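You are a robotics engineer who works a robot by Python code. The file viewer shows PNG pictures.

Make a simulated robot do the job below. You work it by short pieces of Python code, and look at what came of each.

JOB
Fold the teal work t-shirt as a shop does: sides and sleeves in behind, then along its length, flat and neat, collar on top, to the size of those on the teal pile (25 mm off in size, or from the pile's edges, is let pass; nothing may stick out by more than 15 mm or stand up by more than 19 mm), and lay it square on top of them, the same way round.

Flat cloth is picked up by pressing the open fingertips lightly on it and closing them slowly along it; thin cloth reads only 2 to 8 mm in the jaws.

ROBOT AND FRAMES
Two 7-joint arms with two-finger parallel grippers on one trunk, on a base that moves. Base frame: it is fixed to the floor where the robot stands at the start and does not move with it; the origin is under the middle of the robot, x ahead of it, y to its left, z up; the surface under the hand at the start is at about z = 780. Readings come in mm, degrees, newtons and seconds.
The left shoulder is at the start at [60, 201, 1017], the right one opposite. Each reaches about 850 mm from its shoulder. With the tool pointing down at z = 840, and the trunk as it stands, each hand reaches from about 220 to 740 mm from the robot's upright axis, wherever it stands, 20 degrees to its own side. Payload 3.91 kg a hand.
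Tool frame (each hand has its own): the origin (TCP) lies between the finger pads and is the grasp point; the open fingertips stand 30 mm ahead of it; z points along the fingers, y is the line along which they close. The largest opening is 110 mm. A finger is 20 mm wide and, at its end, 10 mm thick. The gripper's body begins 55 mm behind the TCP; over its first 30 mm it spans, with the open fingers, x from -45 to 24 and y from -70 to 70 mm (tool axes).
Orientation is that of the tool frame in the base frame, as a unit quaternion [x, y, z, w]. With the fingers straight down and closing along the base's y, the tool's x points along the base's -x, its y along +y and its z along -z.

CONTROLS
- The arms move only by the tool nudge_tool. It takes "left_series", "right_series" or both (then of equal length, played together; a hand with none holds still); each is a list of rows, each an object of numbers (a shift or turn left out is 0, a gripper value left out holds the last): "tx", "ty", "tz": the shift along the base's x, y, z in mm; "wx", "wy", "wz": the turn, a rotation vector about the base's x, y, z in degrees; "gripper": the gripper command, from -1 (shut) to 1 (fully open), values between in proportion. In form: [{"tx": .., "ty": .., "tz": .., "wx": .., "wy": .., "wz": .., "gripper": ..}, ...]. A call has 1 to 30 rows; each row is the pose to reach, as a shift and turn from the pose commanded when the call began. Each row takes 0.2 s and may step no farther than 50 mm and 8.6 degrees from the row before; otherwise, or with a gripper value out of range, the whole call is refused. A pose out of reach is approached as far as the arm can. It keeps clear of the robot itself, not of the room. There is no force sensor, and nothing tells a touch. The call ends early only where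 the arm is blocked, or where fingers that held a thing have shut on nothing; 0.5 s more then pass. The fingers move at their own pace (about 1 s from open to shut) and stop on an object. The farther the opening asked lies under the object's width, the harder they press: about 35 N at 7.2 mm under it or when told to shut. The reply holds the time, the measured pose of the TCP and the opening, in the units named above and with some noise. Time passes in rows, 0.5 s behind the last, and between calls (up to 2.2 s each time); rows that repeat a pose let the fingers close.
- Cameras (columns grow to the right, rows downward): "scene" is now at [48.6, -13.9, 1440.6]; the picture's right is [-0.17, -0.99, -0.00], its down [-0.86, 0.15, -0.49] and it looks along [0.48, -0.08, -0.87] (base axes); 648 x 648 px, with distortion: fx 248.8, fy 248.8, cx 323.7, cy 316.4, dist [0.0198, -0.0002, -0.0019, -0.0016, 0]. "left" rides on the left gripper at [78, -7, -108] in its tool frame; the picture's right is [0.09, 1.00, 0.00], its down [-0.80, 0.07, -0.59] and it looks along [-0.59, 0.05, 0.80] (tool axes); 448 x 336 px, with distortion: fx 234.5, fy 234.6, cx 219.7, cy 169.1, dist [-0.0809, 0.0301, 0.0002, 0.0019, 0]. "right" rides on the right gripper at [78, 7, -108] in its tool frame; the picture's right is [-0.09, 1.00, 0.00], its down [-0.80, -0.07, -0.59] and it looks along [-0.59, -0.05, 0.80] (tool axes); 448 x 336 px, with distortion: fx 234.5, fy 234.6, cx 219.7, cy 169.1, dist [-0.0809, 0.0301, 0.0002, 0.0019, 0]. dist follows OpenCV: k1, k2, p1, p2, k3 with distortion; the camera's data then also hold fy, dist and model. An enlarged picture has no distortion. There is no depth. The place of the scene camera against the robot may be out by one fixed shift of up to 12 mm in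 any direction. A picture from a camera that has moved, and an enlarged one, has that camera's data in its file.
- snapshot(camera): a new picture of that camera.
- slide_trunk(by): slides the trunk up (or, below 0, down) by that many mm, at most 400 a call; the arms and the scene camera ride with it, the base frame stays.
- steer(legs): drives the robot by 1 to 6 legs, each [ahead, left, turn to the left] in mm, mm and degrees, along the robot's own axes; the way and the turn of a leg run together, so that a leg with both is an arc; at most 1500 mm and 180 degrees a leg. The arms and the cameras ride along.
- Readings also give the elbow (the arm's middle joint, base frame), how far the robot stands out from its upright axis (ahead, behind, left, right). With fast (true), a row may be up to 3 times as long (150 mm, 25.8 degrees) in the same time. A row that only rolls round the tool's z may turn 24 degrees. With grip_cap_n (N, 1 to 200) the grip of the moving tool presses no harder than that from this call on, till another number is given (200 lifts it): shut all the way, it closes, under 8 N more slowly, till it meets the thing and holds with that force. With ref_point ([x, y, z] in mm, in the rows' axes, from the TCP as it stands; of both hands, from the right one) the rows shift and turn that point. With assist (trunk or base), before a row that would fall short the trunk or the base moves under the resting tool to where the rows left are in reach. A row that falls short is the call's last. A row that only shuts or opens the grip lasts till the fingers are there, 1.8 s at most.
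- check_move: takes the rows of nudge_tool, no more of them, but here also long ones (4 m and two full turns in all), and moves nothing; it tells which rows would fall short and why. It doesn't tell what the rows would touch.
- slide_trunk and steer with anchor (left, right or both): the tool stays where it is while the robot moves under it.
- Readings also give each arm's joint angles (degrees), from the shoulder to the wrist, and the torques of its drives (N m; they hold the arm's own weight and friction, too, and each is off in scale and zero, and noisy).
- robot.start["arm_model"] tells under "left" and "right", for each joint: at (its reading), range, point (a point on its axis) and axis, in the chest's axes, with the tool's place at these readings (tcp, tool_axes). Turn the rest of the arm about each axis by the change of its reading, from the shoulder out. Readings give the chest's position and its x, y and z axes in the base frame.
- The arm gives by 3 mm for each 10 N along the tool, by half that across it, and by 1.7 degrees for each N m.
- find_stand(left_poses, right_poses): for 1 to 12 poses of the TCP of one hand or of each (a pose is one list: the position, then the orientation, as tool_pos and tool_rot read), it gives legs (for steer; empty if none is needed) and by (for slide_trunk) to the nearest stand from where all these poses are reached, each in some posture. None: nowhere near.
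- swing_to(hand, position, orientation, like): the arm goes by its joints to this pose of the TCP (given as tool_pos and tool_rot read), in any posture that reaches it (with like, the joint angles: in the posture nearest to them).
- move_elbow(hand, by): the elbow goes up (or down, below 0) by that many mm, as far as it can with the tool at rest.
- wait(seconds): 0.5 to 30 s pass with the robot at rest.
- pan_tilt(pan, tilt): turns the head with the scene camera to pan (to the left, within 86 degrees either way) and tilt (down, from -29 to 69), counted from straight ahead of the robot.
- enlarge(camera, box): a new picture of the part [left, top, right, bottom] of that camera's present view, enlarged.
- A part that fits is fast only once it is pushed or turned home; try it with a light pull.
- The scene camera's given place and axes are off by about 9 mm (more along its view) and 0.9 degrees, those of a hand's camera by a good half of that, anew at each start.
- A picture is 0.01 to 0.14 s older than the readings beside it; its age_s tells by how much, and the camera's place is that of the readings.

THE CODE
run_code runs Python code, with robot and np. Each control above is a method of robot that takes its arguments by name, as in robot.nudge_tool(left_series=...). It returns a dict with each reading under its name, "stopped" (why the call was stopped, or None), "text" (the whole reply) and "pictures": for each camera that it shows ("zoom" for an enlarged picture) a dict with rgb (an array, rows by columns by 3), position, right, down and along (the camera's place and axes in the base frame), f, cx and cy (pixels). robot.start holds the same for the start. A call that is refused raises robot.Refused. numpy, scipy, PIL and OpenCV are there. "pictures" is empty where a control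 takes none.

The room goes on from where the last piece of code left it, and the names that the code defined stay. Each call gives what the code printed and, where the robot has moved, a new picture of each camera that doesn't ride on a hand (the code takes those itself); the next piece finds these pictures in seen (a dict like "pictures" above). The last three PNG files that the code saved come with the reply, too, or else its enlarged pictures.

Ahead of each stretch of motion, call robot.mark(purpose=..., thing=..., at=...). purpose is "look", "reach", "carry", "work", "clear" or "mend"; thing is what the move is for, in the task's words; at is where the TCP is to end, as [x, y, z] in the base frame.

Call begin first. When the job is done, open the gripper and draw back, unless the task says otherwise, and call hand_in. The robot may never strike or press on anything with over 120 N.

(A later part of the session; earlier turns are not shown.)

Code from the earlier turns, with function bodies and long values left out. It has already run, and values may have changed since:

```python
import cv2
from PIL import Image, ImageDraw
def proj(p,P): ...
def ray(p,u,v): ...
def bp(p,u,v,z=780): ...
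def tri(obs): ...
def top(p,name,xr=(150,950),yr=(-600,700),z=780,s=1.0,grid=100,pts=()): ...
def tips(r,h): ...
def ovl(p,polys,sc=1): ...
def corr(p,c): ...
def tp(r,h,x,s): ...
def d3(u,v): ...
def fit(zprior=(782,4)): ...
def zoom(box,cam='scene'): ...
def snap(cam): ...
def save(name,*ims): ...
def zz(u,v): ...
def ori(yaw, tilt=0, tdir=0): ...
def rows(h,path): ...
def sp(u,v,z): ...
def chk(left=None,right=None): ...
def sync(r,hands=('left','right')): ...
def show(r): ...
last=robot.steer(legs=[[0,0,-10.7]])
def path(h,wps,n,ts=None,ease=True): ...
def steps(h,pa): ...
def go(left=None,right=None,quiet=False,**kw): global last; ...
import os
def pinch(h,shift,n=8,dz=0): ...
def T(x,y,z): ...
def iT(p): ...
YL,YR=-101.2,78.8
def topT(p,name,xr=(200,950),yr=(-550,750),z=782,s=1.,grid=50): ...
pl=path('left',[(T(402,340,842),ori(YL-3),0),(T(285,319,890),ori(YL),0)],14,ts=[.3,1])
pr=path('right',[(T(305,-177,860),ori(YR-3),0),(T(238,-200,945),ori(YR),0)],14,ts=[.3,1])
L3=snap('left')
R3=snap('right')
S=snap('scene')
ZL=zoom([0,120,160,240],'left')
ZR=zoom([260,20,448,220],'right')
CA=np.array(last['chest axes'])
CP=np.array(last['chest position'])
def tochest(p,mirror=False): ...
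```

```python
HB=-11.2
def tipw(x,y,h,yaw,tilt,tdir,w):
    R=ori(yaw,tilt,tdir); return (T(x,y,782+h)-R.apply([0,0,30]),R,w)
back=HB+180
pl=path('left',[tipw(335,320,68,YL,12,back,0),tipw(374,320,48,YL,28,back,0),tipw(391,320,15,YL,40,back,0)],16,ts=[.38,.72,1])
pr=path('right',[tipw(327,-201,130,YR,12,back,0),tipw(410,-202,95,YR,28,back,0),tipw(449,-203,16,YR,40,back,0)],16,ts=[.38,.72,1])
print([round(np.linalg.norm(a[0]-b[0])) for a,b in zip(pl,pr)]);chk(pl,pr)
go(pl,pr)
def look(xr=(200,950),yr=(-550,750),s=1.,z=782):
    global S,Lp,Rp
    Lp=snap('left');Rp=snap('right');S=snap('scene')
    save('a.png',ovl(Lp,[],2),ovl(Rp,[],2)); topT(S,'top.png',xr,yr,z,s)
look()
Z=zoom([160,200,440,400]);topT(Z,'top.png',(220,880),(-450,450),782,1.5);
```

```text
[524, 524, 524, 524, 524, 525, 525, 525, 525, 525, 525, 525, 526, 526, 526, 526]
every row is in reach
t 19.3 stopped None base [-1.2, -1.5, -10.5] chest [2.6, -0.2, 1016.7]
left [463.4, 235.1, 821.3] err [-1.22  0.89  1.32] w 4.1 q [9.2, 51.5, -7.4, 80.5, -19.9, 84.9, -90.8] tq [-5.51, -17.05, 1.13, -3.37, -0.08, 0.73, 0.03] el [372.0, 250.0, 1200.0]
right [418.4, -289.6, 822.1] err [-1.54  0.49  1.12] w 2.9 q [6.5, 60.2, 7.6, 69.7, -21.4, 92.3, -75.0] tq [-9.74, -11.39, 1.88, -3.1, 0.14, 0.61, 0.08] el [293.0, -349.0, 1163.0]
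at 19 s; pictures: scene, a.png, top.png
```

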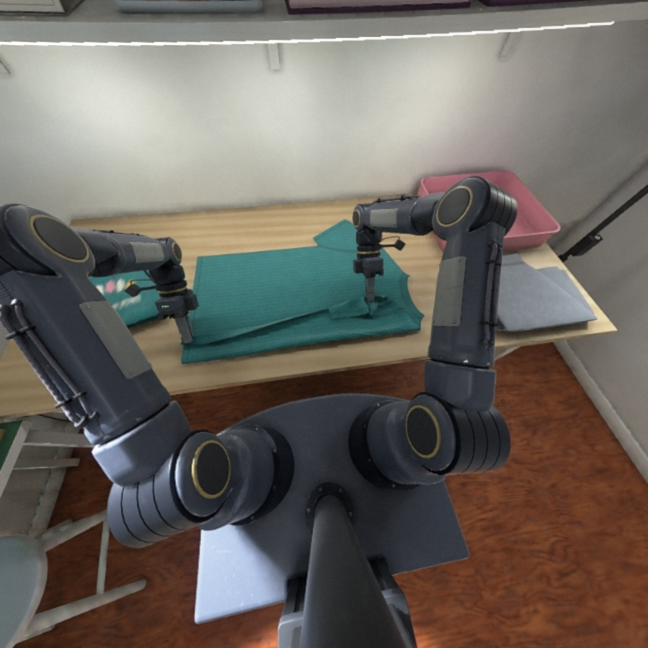

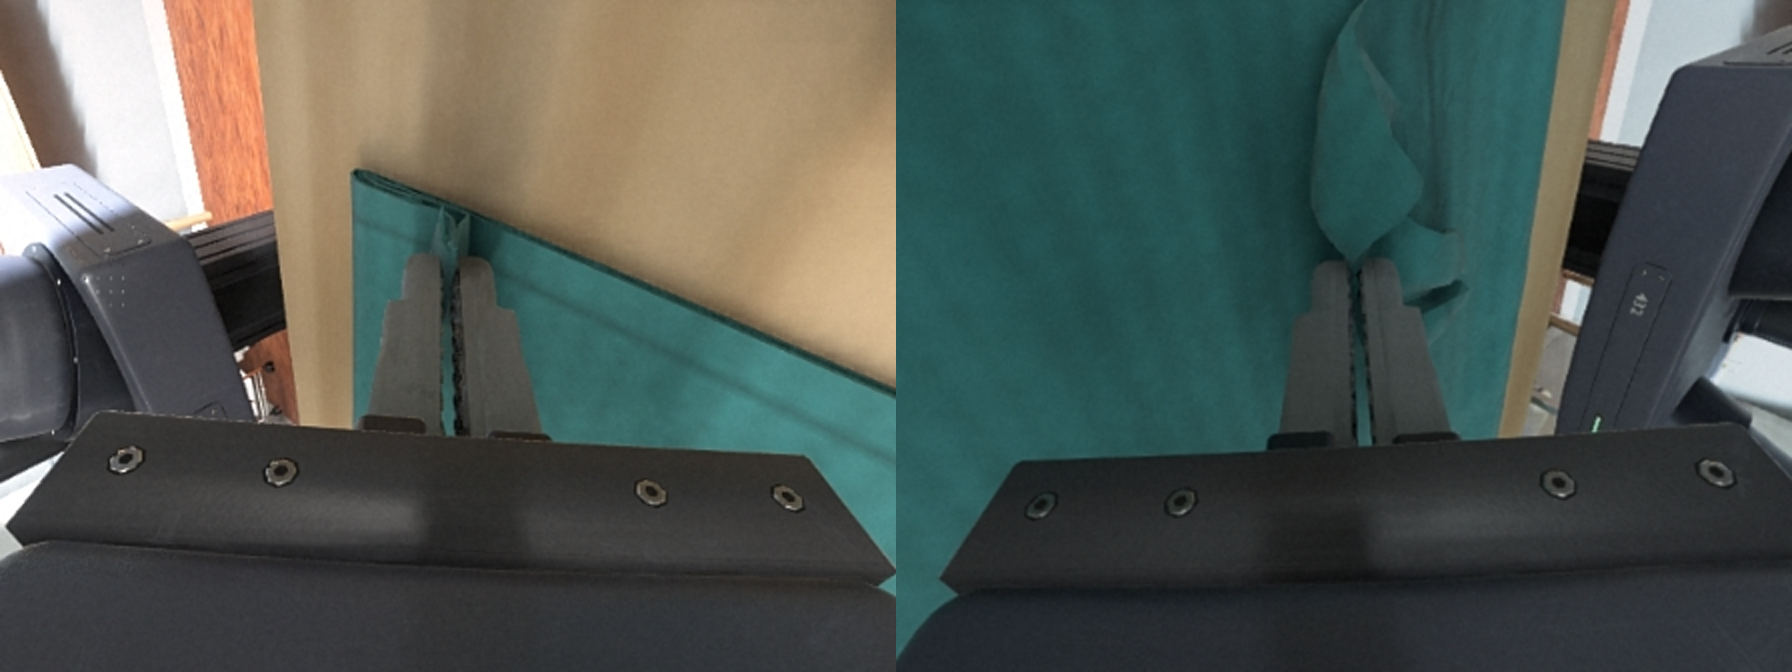

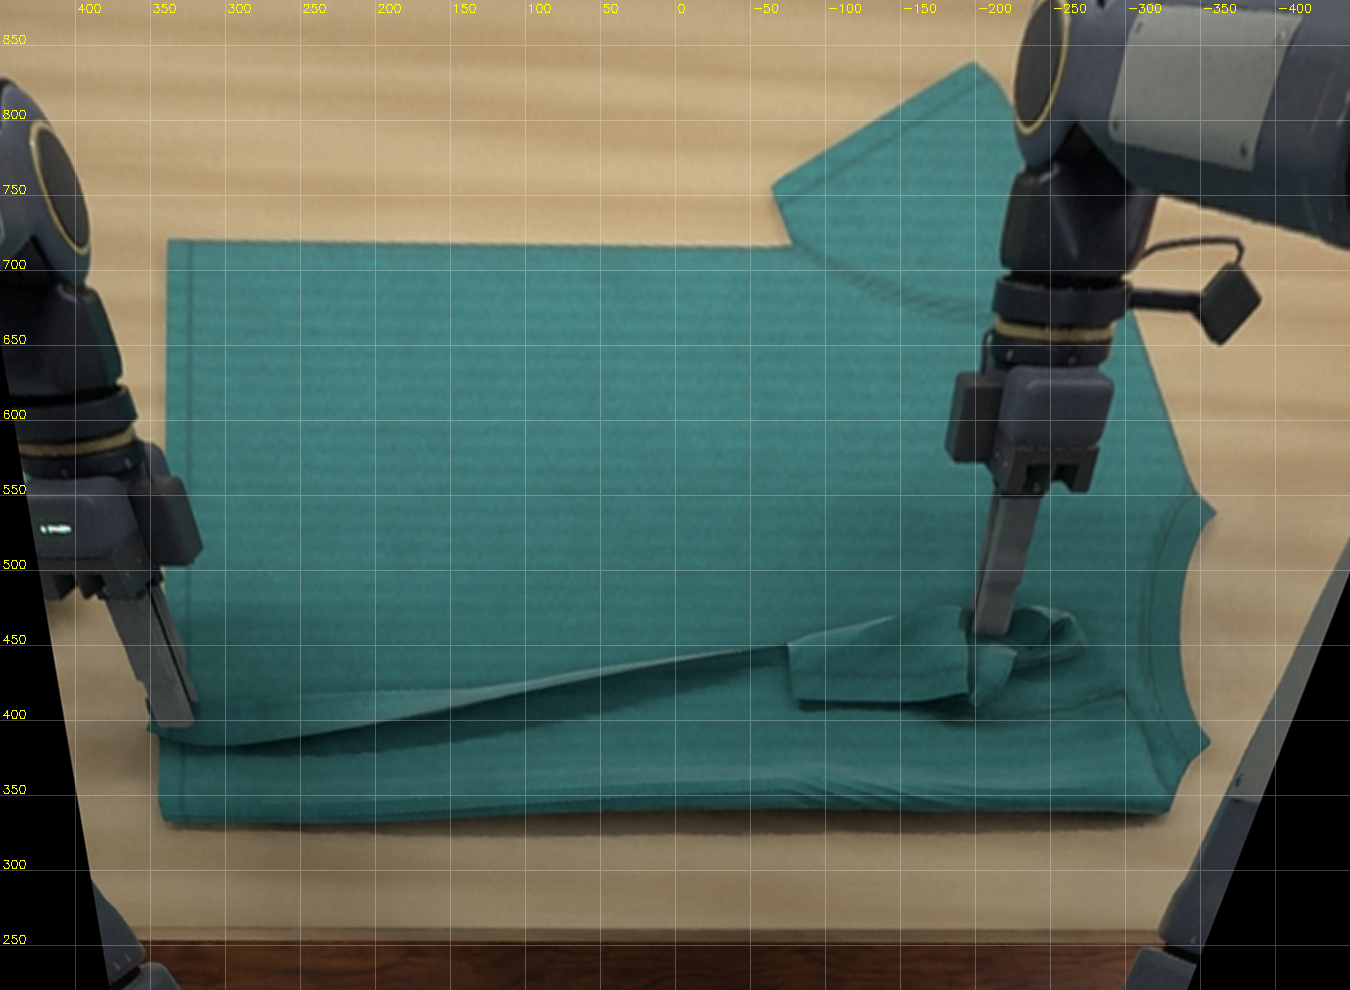

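```python
robot.mark(purpose='clear',thing='teal t-shirt, near side and sleeve',at=[float(a) for a in T(560,-203,890)])
pl=path('left',[tipw(401,320,14,YL,40,back,0),tipw(403,320,19,YL,40,back,26),tipw(445,320,24,YL,36,back,30),tipw(490,320,70,YL,22,back,36)],14,ts=[.16,.45,.72,1],ease=False)
pr=path('right',[tipw(449,-203,15,YR,40,back,0),tipw(451,-203,20,YR,40,back,26),tipw(500,-203,25,YR,36,back,30),tipw(550,-203,70,YR,22,back,36)],14,ts=[.16,.45,.72,1],ease=False)
go(pl,pr)
look()
Z=zoom([160,200,440,400]);topT(Z,'top.png',(220,880),(-450,450),782,1.5);
```

```text
t 22.8 stopped None base [-1.2, -1.5, -10.5] chest [2.9, -0.2, 1016.6]
left [553.3, 217.2, 880.7] err [-0.55  0.65  0.88] w 36.0 q [6.9, 47.2, -4.5, 69.5, -19.3, 83.3, -91.7] tq [-5.22, -16.61, 1.51, -5.11, 0.01, 0.55, 0.0] el [357.0, 248.0, 1222.0]
right [510.5, -307.7, 879.8] err [-0.62  0.45 -0.02] w 36.0 q [3.0, 58.0, 8.5, 55.8, -24.0, 91.1, -77.4] tq [-9.41, -12.76, 1.68, -3.65, 0.11, 0.27, 0.06] el [291.0, -335.0, 1180.0]
at 23 s; pictures: scene, a.png, top.png
```

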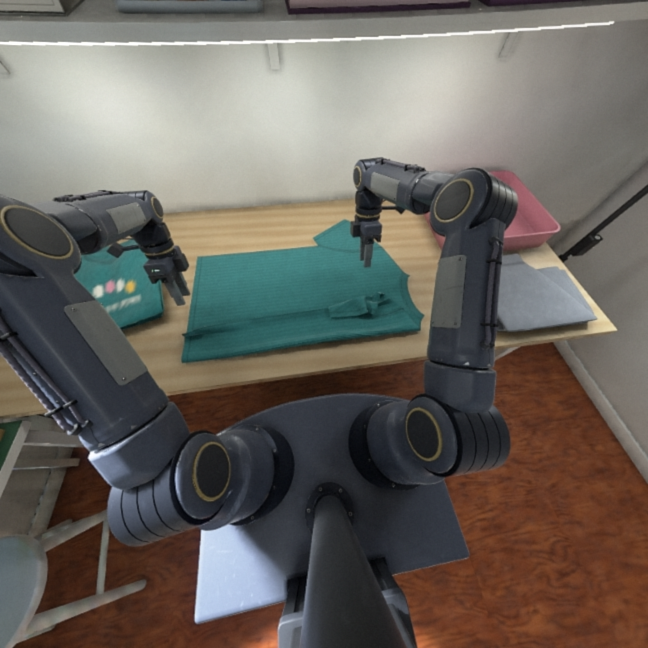

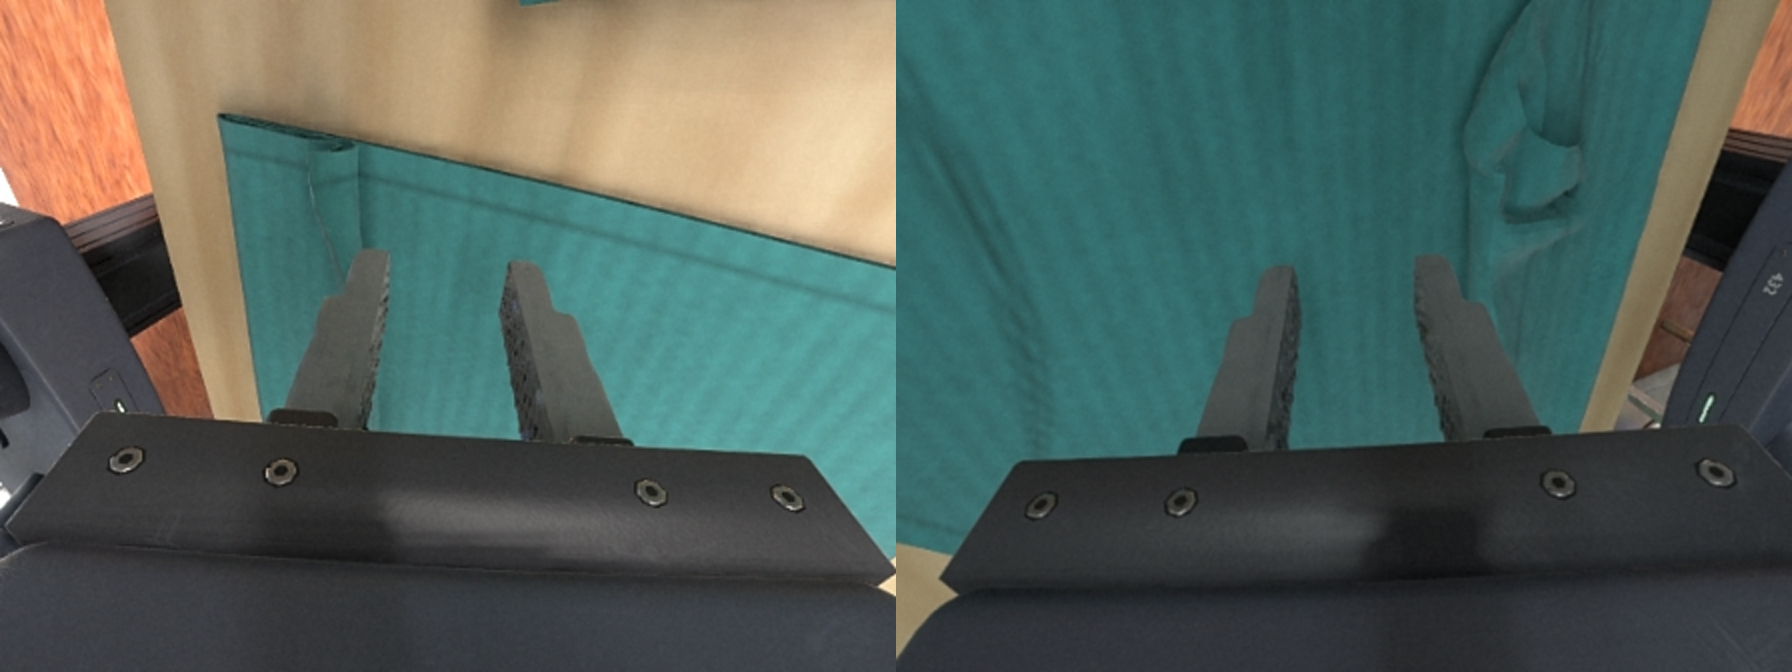

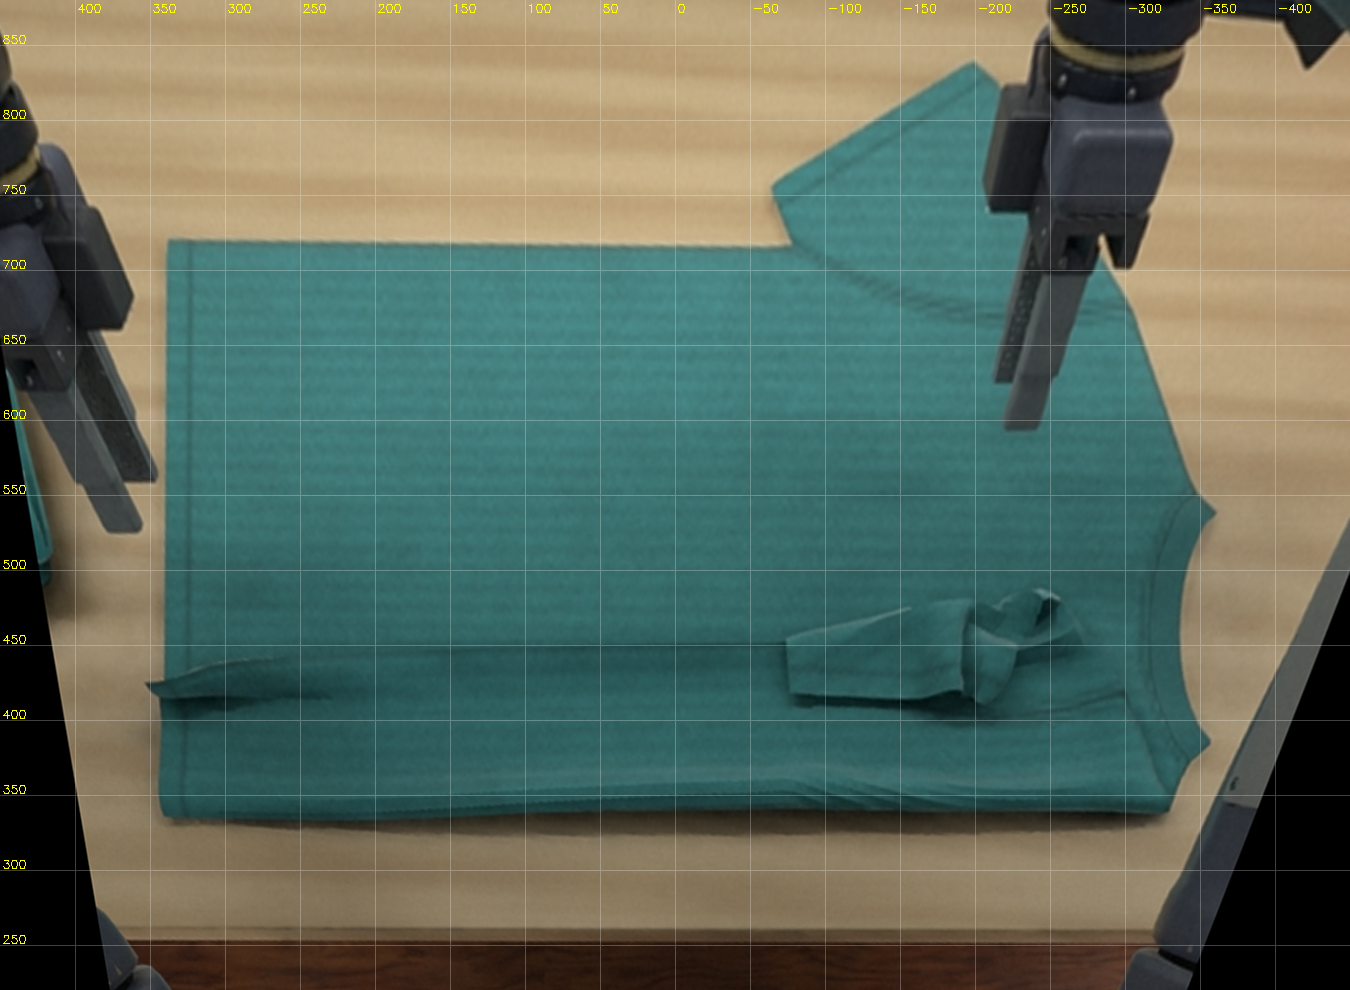

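```python
Za=zoom([320,275,400,335]);Zb=zoom([170,310,240,370])
Zc=zoom([240,0,400,170],'right');Zd=zoom([100,40,220,130],'left')
print(Za['rgb'].shape,Zb['rgb'].shape,Zc['rgb'].shape,Zd['rgb'].shape)
def br(p,g=1.5): return np.clip(p['rgb'].astype(float)*g,0,255).astype(np.uint8)
def pad(im,h): return np.pad(im,((0,h-im.shape[0]),(0,0),(0,0)))
save('a.png',pad(br(Za),648),pad(br(Zb),648))
save('b.png',*[cv2.resize(pad(br(q),448),None,fx=2,fy=2,interpolation=cv2.INTER_CUBIC) for q in (Zc,Zd)])
```

```text
(648, 648, 3) (648, 648, 3) (333, 448, 3) (333, 448, 3)
at 23 s; pictures: a.png, b.png
```

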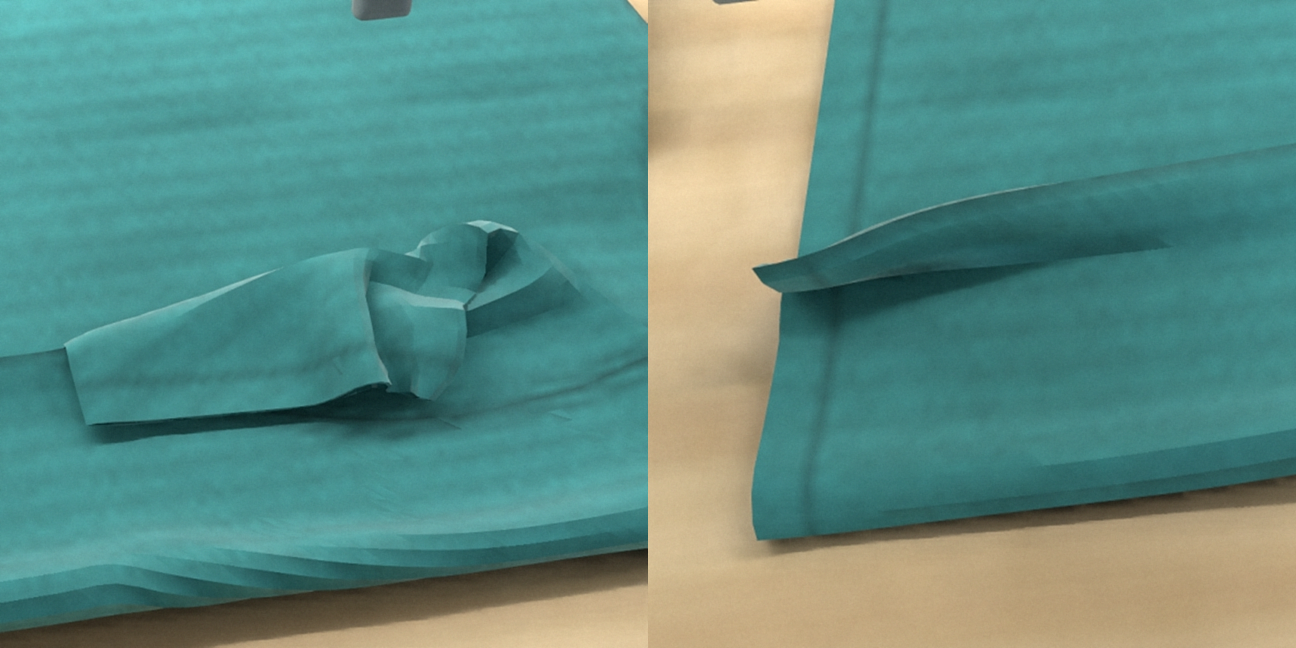

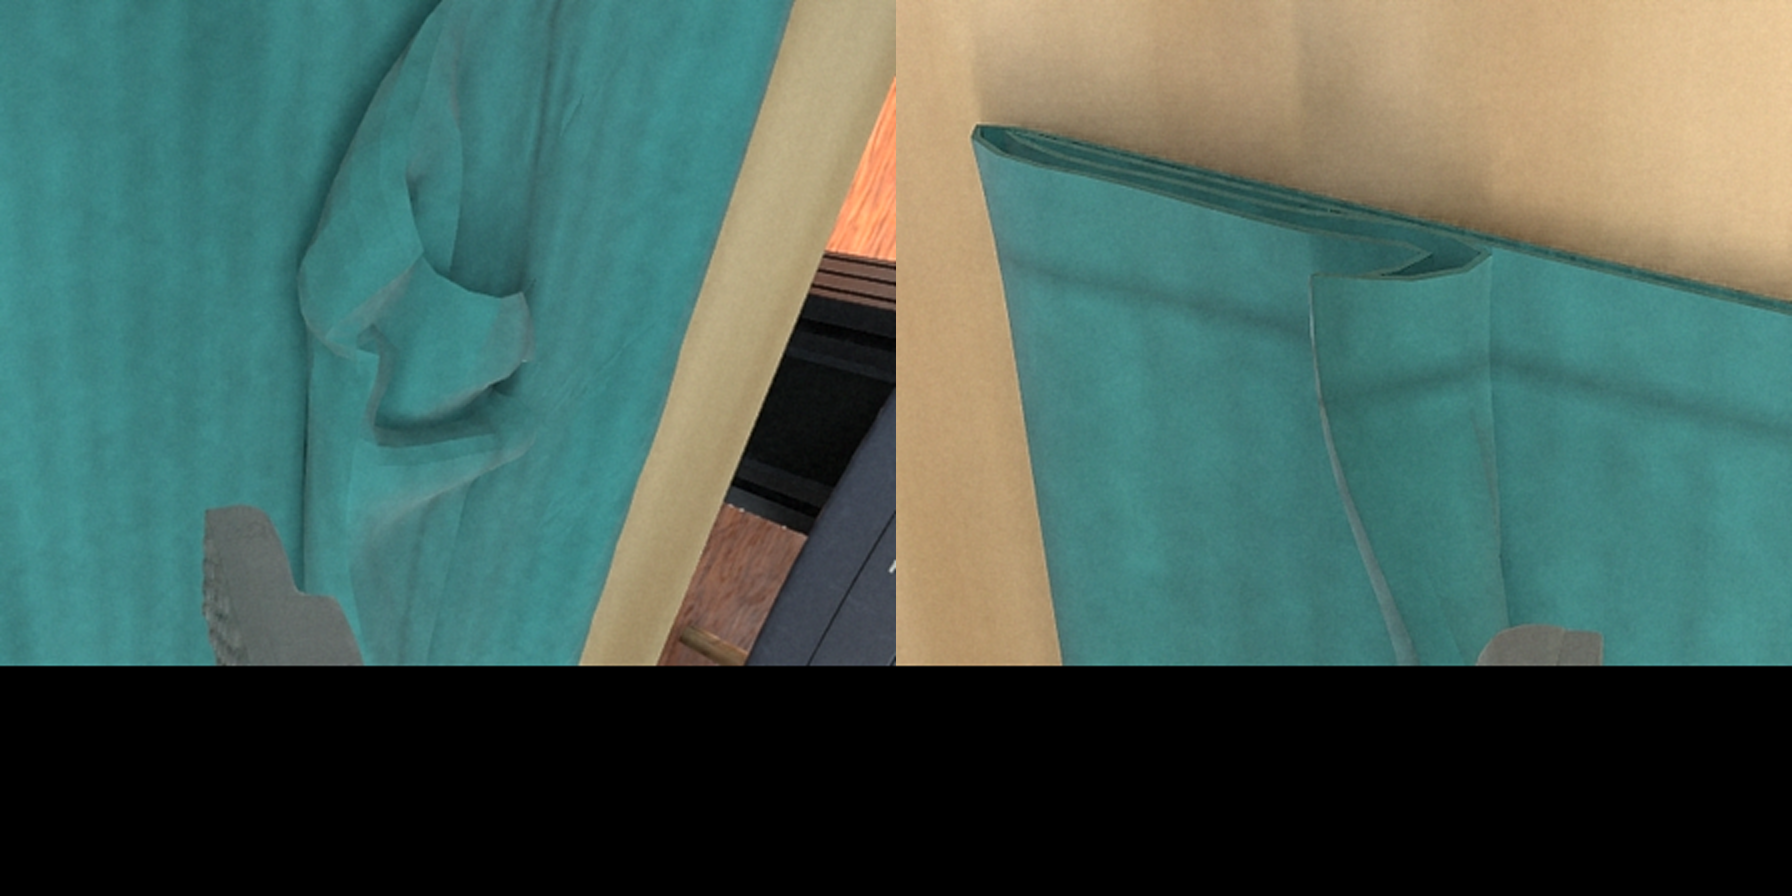

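```python
def triT(o):
    X,e=tri(o);return iT(X).round(1),e
for a in [(432,400),(465,305),(385,385),(485,222),(370,250),(88,424),(462,365)]:
    best=[]
    for b in [(525,295),(528,360),(422,258),(380,430),(375,325),(300,270),(408,180),(528,450),(365,360),(500,395)]:
        X,e=triT([(Za,*a),(Zc,b[0]/2,b[1]/2)]); best.append((round(float(np.linalg.norm(e[0])),1),b,X))
    best.sort(key=lambda t:t[0]);print(a,best[:3])
print('curl',triT([(Zb,753-648,268),(Zd,(1311-896)/2,275/2)]))
print('fold corner',triT([(Zb,757-648,540),(Zd,(973-896)/2,135/2)]))
a=topT(Za,None,(360,540),(-310,-50),797,3.3);b=topT(Zc,None,(360,540),(-310,-50),797,3.3)
topT(Za,'t1.png',(360,540),(-310,-50),797,3.3,20);topT(Zc,'t2.png',(360,540),(-310,-50),797,3.3,20)
save('a.png',*[np.clip(np.array(Image.open(n))*1.4,0,255).astype(np.uint8) for n in('t1.png','t2.png')]);os.remove('t1.png');os.remove('t2.png')
```

```text
(432, 400) [(7.2, (528, 360), array([ 400.7, -197.7,  800.6])), (8.0, (300, 270), array([ 432.5, -215.6,  742.4])), (10.6, (422, 258), array([ 415.4, -213.7,  769.1]))]
(465, 305) [(3.5, (422, 258), array([ 439.5, -224.5,  797. ])), (4.7, (525, 295), array([ 427.2, -217.8,  817.2])), (12.0, (528, 360), array([ 425.8, -210.2,  823.3]))]
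(385, 385) [(3.2, (500, 395), array([ 408.4, -186. ,  799.5])), (3.3, (365, 360), array([ 427.1, -193.1,  767.9])), (9.0, (375, 325), array([ 425.9, -197.7,  766.3]))]
(485, 222) [(1.7, (422, 258), array([ 460.2, -232.2,  820.1])), (2.7, (525, 295), array([ 448.9, -226.1,  837.1])), (11.9, (528, 360), array([ 447.5, -219.4,  842.3]))]
(370, 250) [(5.7, (380, 430), array([ 458.4, -191. ,  812.1])), (17.1, (528, 450), array([ 440.2, -186.8,  837.4])), (23.2, (365, 360), array([ 461.1, -199.5,  803.6]))]
(88, 424) [(109.1, (380, 430), array([ 415.6, -118.5,  749.6])), (124.7, (528, 450), array([ 392.8, -117. ,  789.7])), (133.3, (365, 360), array([ 419.5, -130. ,  740.2]))]
(462, 365) [(0.4, (525, 295), array([ 411.1, -213.7,  803.3])), (0.9, (422, 258), array([ 423.9, -220.9,  780.6])), (17.7, (528, 360), array([ 409.7, -205.5,  810.2]))]
curl (array([408.4, 338.1, 810.2]), [array([-0.8,  0.5]), array([0.8, 1. ])])
fold corner (array([334.4, 338.9, 784.4]), [array([ 1.7, -0.8]), array([-1.1, -1.6])])
at 23 s; pictures: a.png
```

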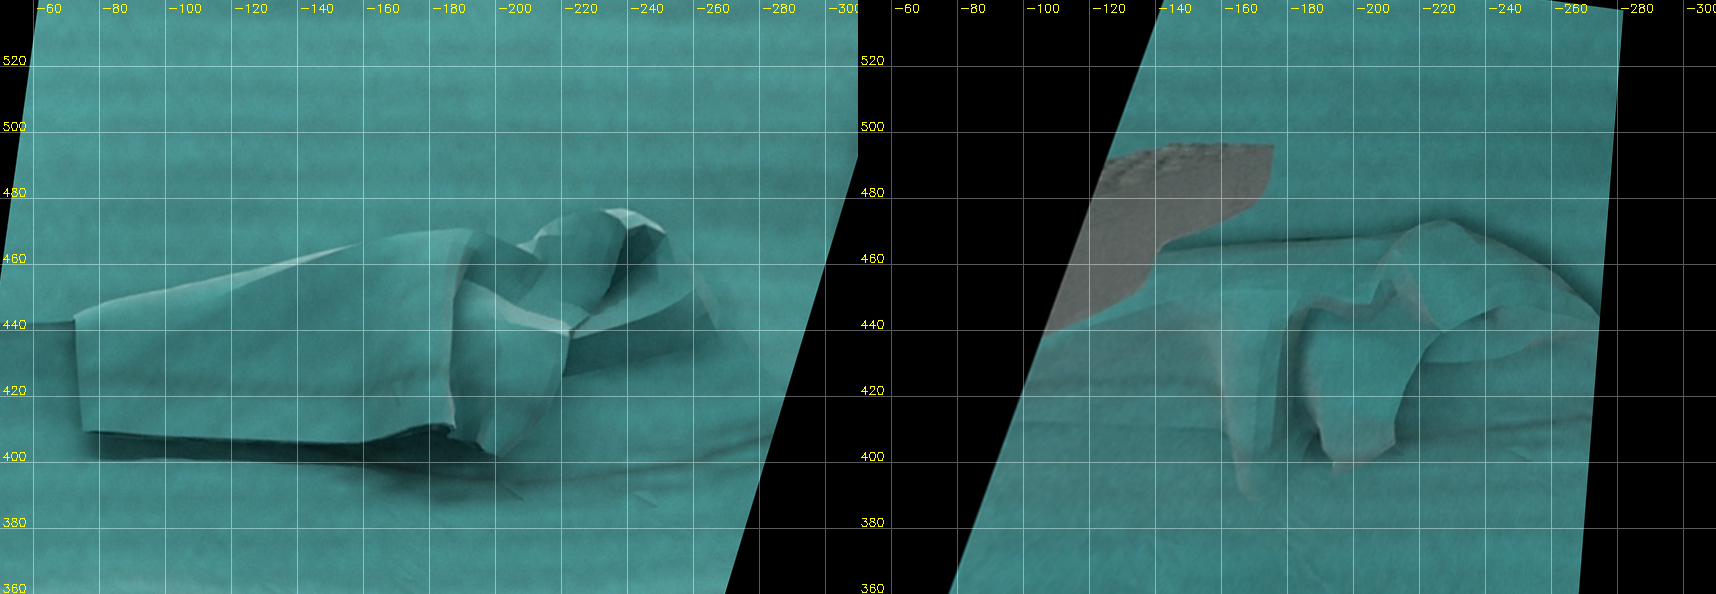

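```python
robot.mark(purpose='mend',thing='teal t-shirt, rumpled near sleeve and hem corner',at=[float(a) for a in T(600,-186,822)])
fw=HB
pl=path('left',[tipw(410,322,62,YL,0,fw,8),tipw(378,323,36,YL,10,fw,0),tipw(378,323,10,YL,12,fw,0)],10,ts=[.55,.8,1])
pr=path('right',[tipw(410,-188,68,YR,0,fw,8),tipw(372,-184,42,YR,12,fw,0),tipw(372,-184,12,YR,15,fw,0)],10,ts=[.55,.8,1])
print(steps('left',pl),steps('right',pr));go(pl,pr,quiet=True)
pl=path('left',[tipw(410,323,7,YL,8,fw,0),tipw(435,323,5,YL,0,fw,0),tipw(470,323,4.5,YL,0,fw,0),tipw(500,323,35,YL,0,fw,0)],18,ts=[.25,.5,.8,1],ease=False)
pr=path('right',[tipw(410,-184,8,YR,14,fw,0),tipw(470,-188,7,YR,5,fw,0),tipw(575,-192,5.5,YR,0,fw,0),tipw(610,-192,35,YR,0,fw,0)],18,ts=[.2,.45,.85,1],ease=False)
go(pl,pr)
def look2(box=[160,200,440,400],xr=(220,880),yr=(-450,450),s=1.5,z=782):
    global Z
    look(); Z=zoom(box);topT(Z,'top.png',xr,yr,z,s)
look2()
```

```text
(np.float64(24.246867236855962), np.float64(4.768000000000001)) (np.float64(30.468191531566543), np.float64(5.491200000000001))
t 29.4 stopped None base [-1.2, -1.5, -10.5] chest [2.6, -0.2, 1016.9]
left [552.4, 220.0, 847.7] err [-0.82  0.27  0.7 ] w 0.0 q [10.5, 37.7, -2.5, 90.5, -23.8, 49.9, -87.9] tq [-4.51, -15.54, 1.85, -4.27, 0.01, -0.1, 0.05] el [318.0, 275.0, 1255.0]
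right [559.9, -306.0, 847.4] err [-1.19  0.83  0.4 ] w 0.0 q [6.1, 55.4, 14.2, 66.4, -35.4, 64.4, -70.0] tq [-8.85, -12.51, 2.38, -3.65, -0.05, 0.02, -0.05] el [278.0, -351.0, 1187.0]
at 29 s; pictures: scene, a.png, top.png
```

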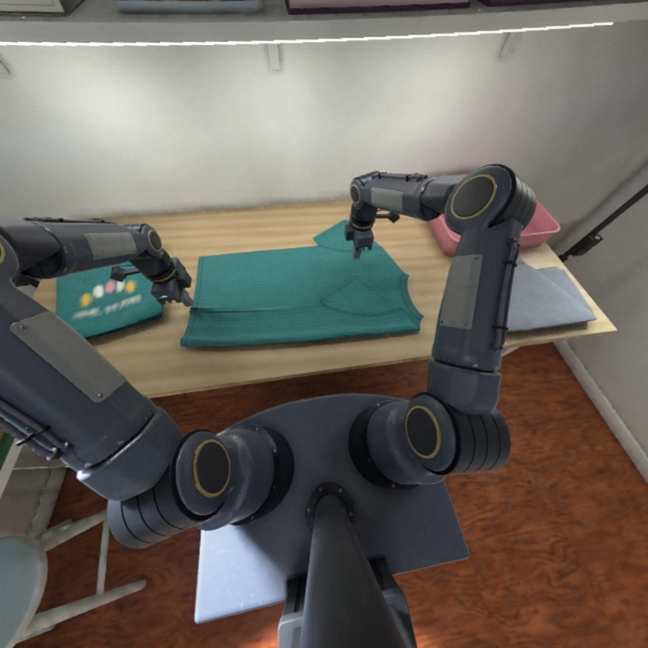

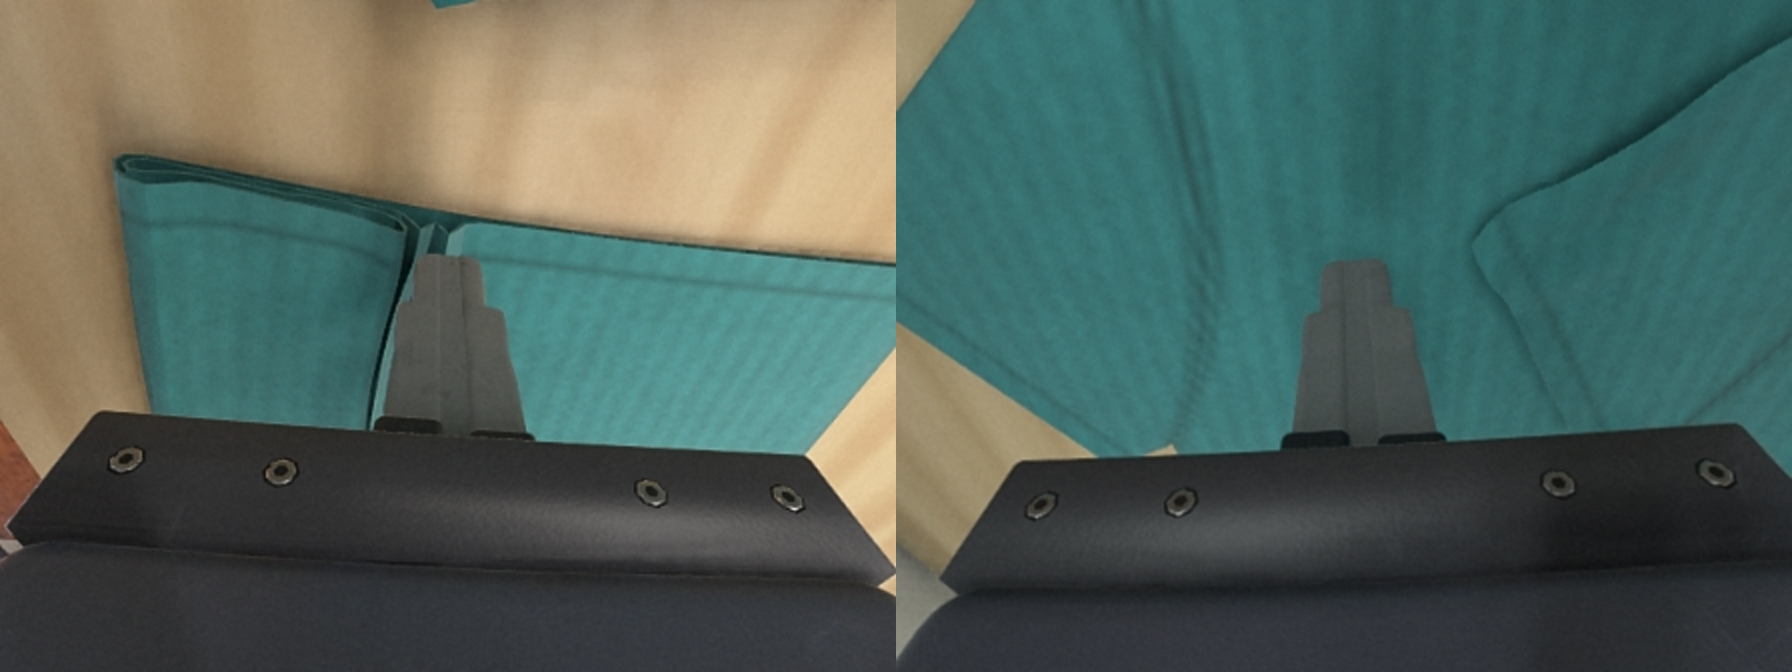

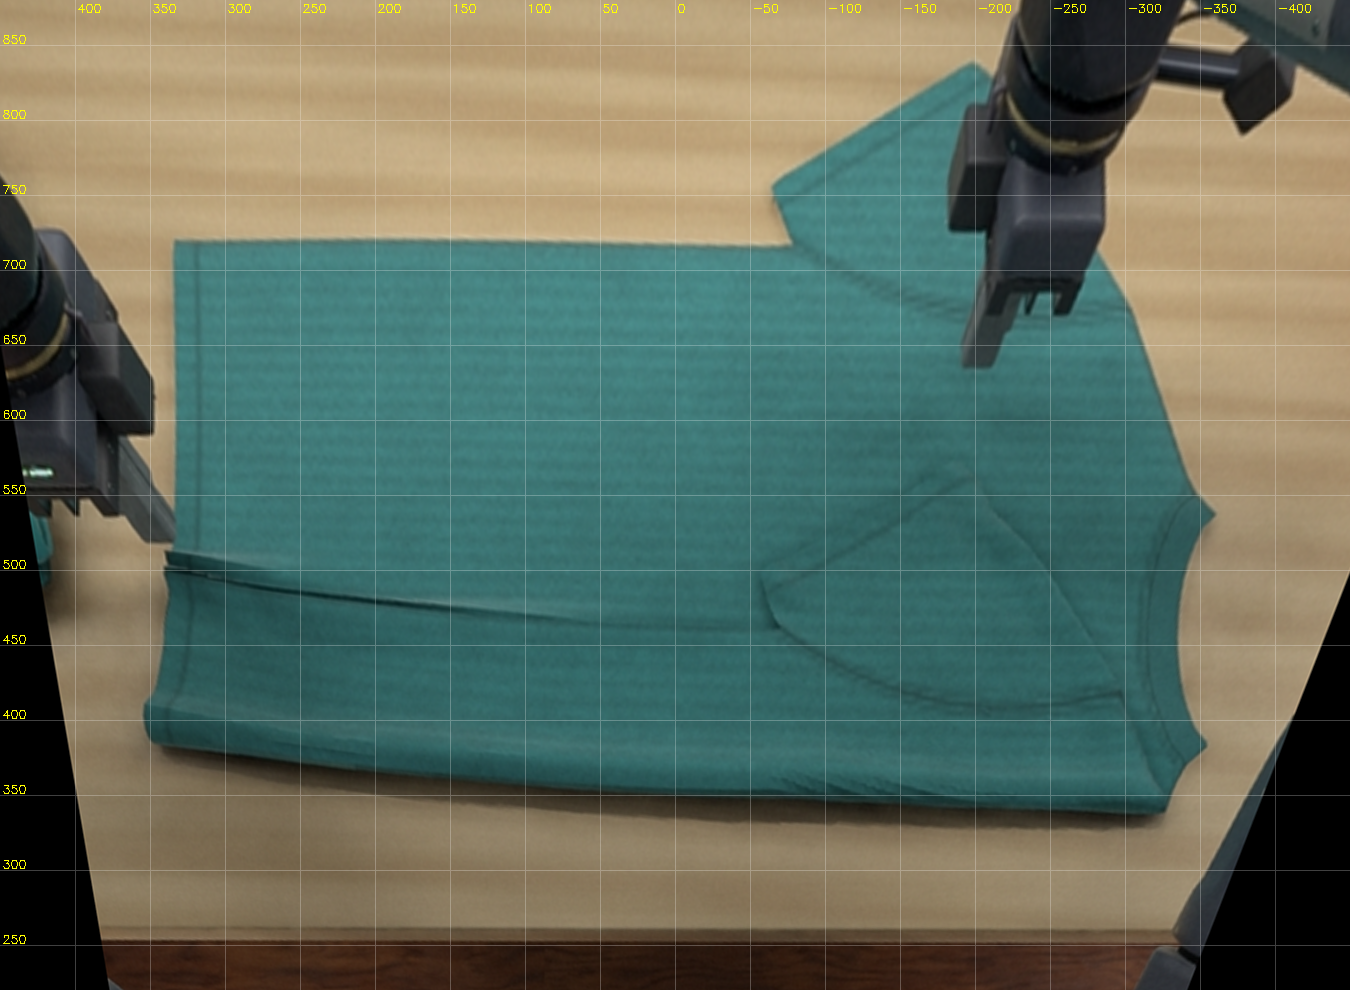

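```python
Zb=zoom([170,285,245,360]);Zd=zoom([40,50,260,215],'left')
save('a.png',br(Zb),pad(cv2.resize(br(Zd),None,fx=1.9,fy=1.9,interpolation=cv2.INTER_CUBIC),648))
for n,uv in[('fold',(116/2,165/2)),('flap edge',(410/2,222/2)),('ridge',(435/2,224/2)),('foot',(470/2,224/2))]: print(n,[iT(bp(Lp,*uv,z)).round(0) for z in(784,795)])
```

```text
fold [array([380., 342., 784.]), array([387., 346., 795.])]
flap edge [array([485., 329., 784.]), array([485., 333., 795.])]
ridge [array([494., 329., 784.]), array([494., 333., 795.])]
foot [array([507., 330., 784.]), array([506., 334., 795.])]
at 29 s; pictures: a.png
```

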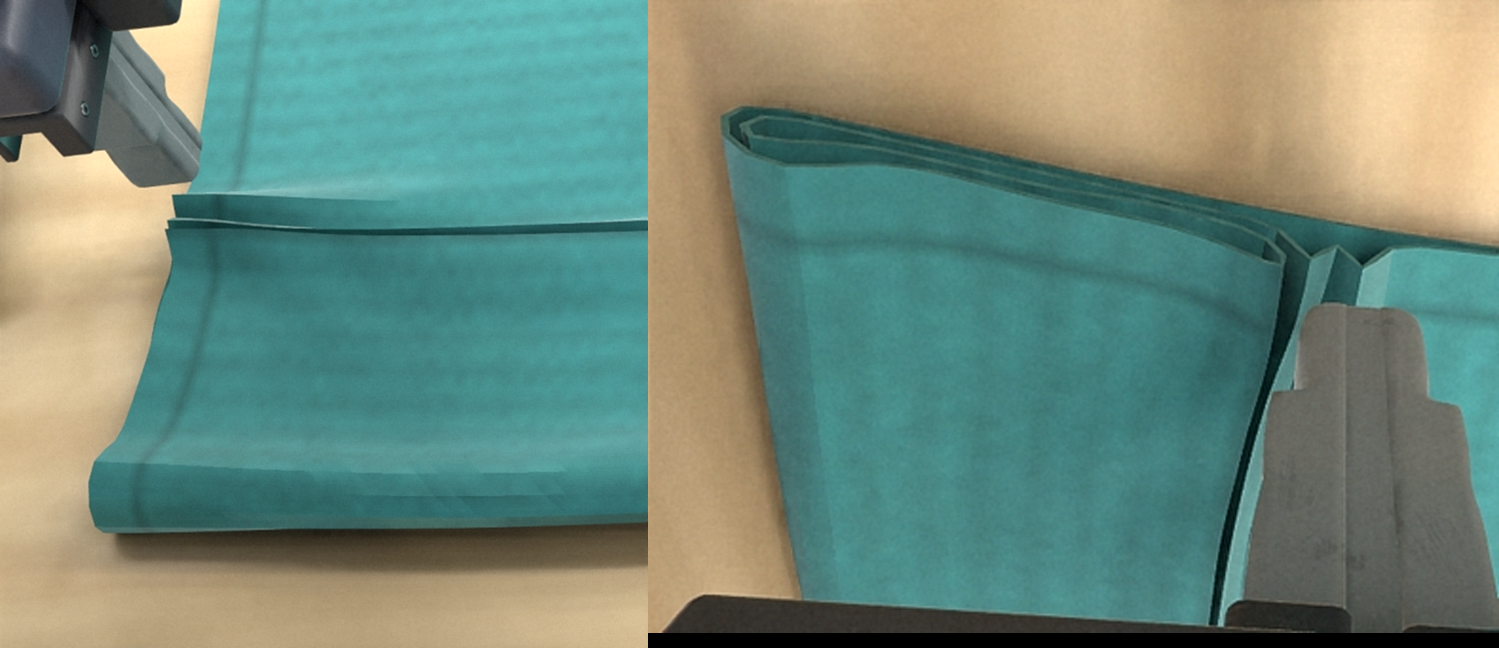

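```python
robot.mark(purpose='mend',thing='teal t-shirt, dragged hem end',at=[float(a) for a in T(372,320,813)])
go(path('left',[tipw(430,323,32,YL,0,fw,0),tipw(419,323,1,YL,0,fw,0)],7,ts=[.55,1]))
go(path('left',[tipw(373,321,1,YL,0,fw,0)],9))
look2()
```

```text
t 31.3 stopped None base [-1.2, -1.5, -10.5] chest [2.3, -0.3, 1017.0]
left [472.7, 235.9, 815.2] err [-1.06  0.44  2.2 ] w 0.0 q [12.3, 32.3, -5.4, 108.9, -28.1, 36.4, -85.2] tq [-3.63, -11.13, 1.17, -2.02, 0.03, 0.03, 0.02] el [293.0, 288.1, 1273.0]
right [559.6, -306.4, 847.6] err [-1.49  0.43  0.6 ] w 0.0 q [6.1, 55.4, 14.2, 66.4, -35.4, 64.4, -70.0] tq [-9.53, -12.05, 2.46, -3.63, -0.04, -0.03, 0.0] el [278.0, -351.0, 1187.0]
t 33.5 stopped None base [-1.2, -1.5, -10.5] chest [2.3, -0.3, 1017.2]
left [427.9, 242.8, 814.8] err [-0.35  0.36  1.8 ] w 0.0 q [11.4, 27.7, -8.8, 118.1, -29.5, 31.0, -84.8] tq [-2.79, -10.0, 0.63, -1.26, 0.04, 0.46, 0.05] el [271.0, 289.0, 1288.0]
right [559.7, -306.5, 847.4] err [-1.39  0.33  0.4 ] w 0.0 q [6.1, 55.5, 14.2, 66.4, -35.4, 64.4, -70.0] tq [-9.55, -12.35, 2.37, -3.77, -0.04, -0.02, 0.0] el [278.0, -351.0, 1187.0]
at 34 s; pictures: scene, a.png, top.png
```

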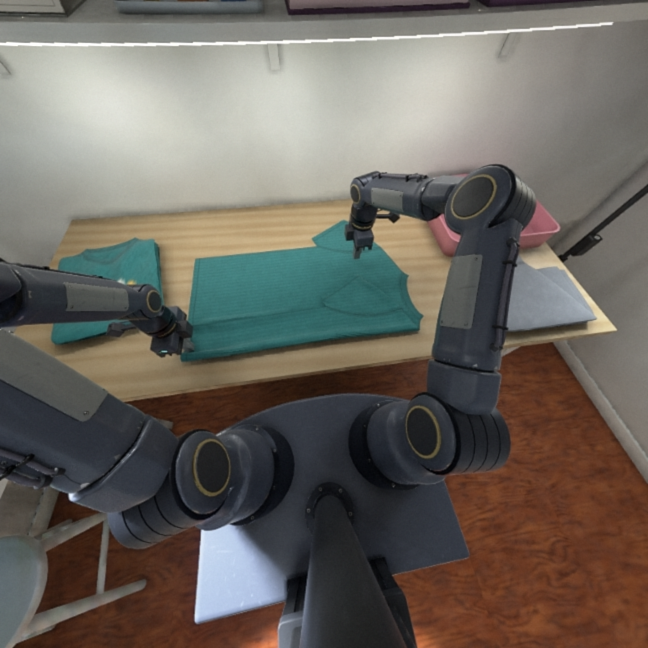

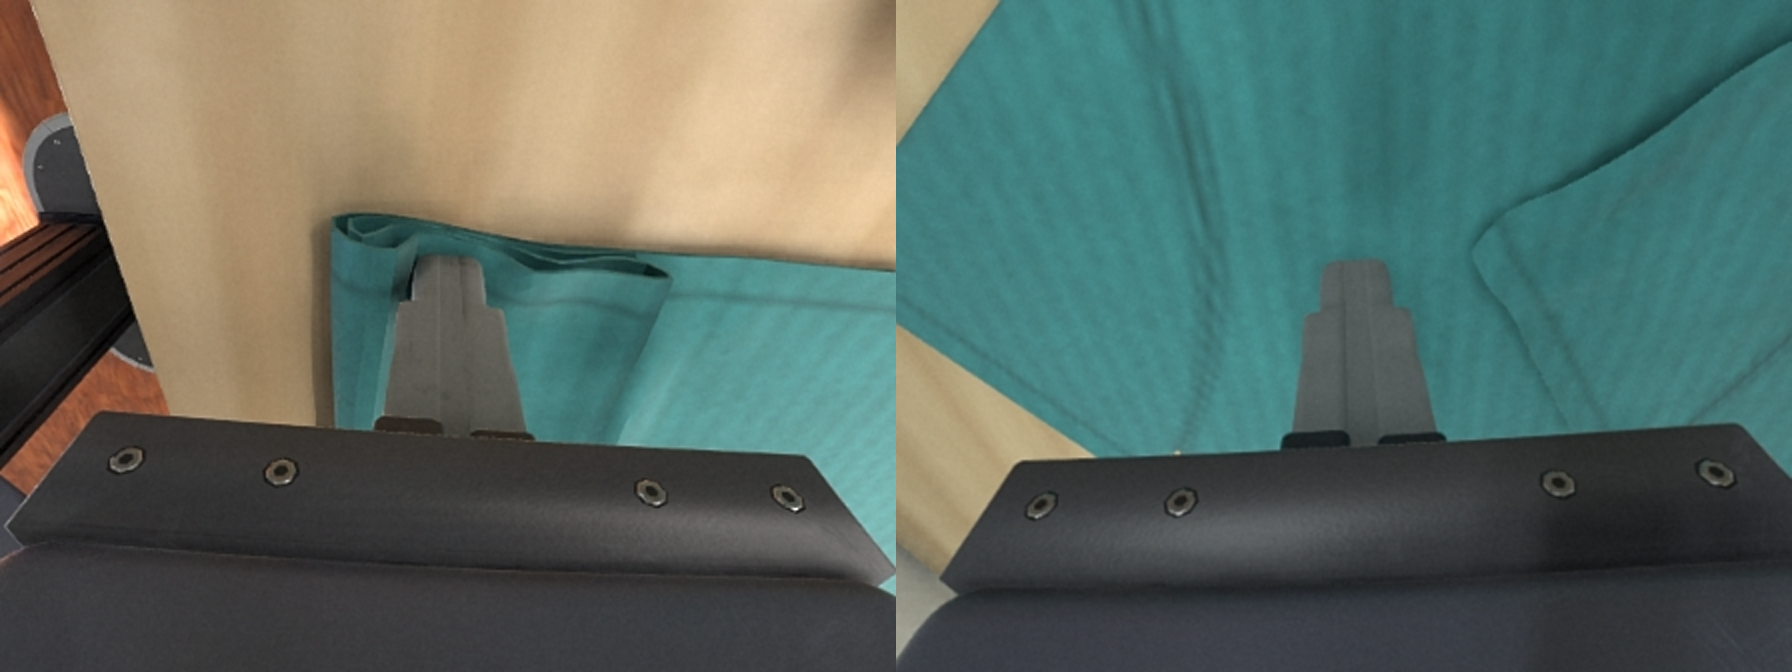

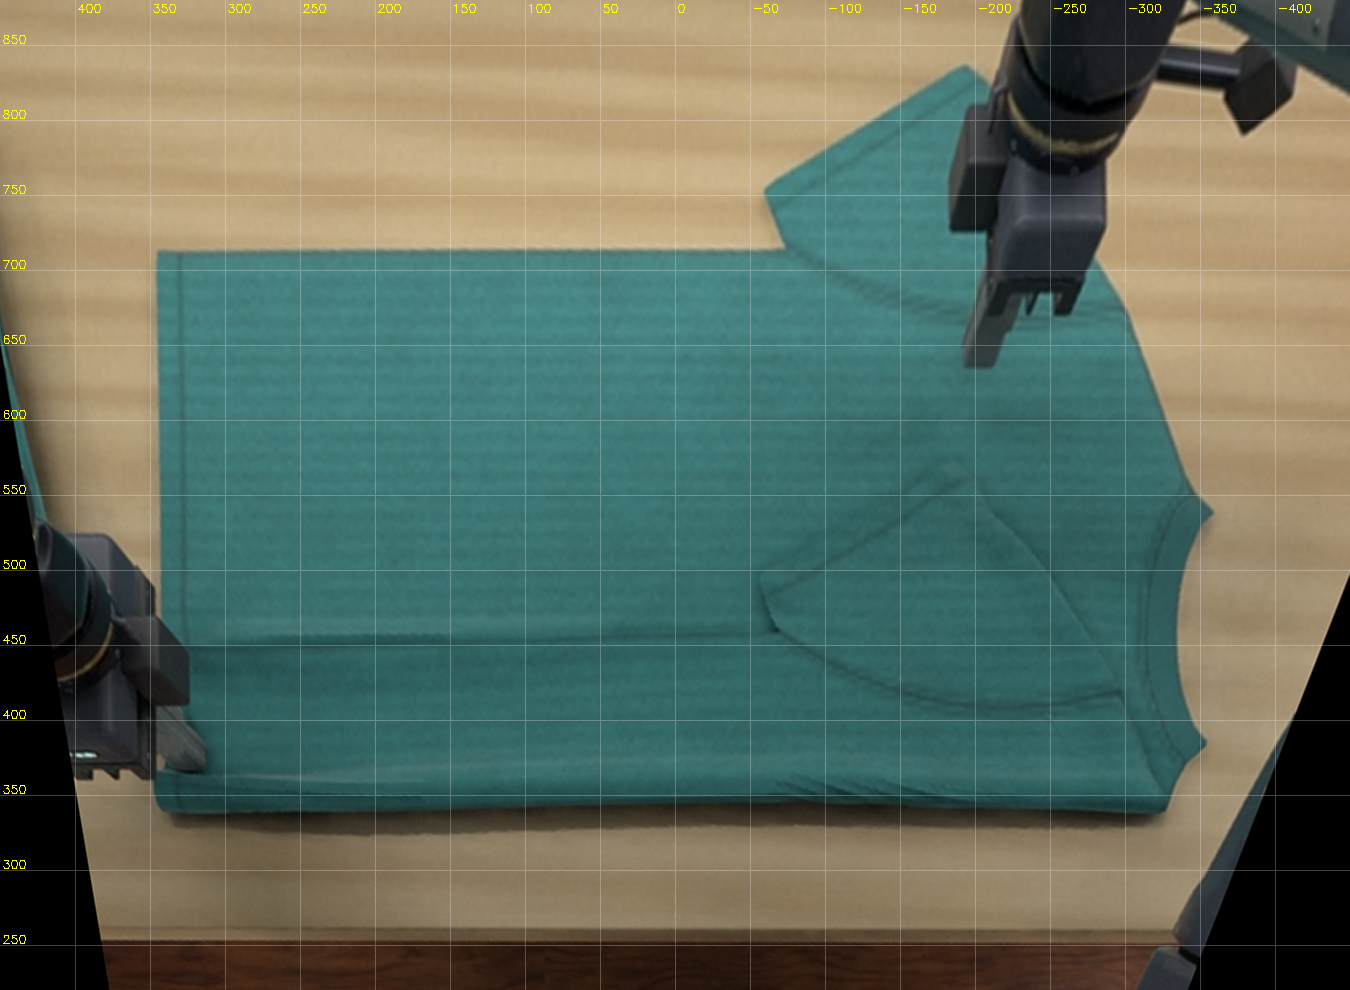

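```python
Sa=S
robot.mark(purpose='reach',thing='teal t-shirt, far side and sleeve',at=[float(a) for a in T(806,-192,811)])
last=robot.slide_trunk(by=100);sync(last);show(last)
look2(box=[160,200,440,400])
def strip(p,u):
    col=p['rgb'][:90,u].astype(float).mean(1); 
    w=np.clip(col-225,0,None); return (w*np.arange(90)).sum()/w.sum()
for u in(150,250,330,420):
    va,vb=strip(Sa,u),strip(S,u)
    ra,rb=iT(ray(Sa,u,va)),iT(ray(S,u,vb));pa,pb=iT(Sa['position']),iT(S['position'])
    sa,sb=ra[2]/ra[0],rb[2]/rb[0]; x=(pb[2]-pa[2]+sa*pa[0]-sb*pb[0])/(sa-sb)
    print(u,va,vb,'shelf x',x,'z',pa[2]+sa*(x-pa[0]))
```

```text
t 35.4 stopped None base [-1.2, -1.5, -10.5] chest [2.7, -0.2, 1117.1]
left [428.2, 243.2, 913.4] err [0. 0. 0.] w 0.0 q [11.3, 28.0, -9.0, 117.9, -29.2, 31.1, -85.0] tq [-3.49, -11.97, 1.67, -2.69, 0.12, 0.08, -0.06] el [271.9, 289.0, 1387.0]
right [560.1, -306.2, 946.7] err [0. 0. 0.] w 0.0 q [6.2, 55.5, 14.4, 66.4, -35.6, 64.4, -69.9] tq [-8.87, -12.58, 2.68, -3.54, 0.07, -0.01, -0.05] el [278.0, -351.0, 1287.0]
code24:8: RuntimeWarning: invalid value encountered in scalar divide
  w=np.clip(col-225,0,None); return (w*np.arange(90)).sum()/w.sum()
150 44.01345291479821 nan shelf x nan z nan
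250 42.46575342465753 nan shelf x nan z nan
330 40.06091370558375 nan shelf x nan z nan
420 35.81617647058824 nan shelf x nan z nan
at 35 s; pictures: scene, a.png, top.png
```

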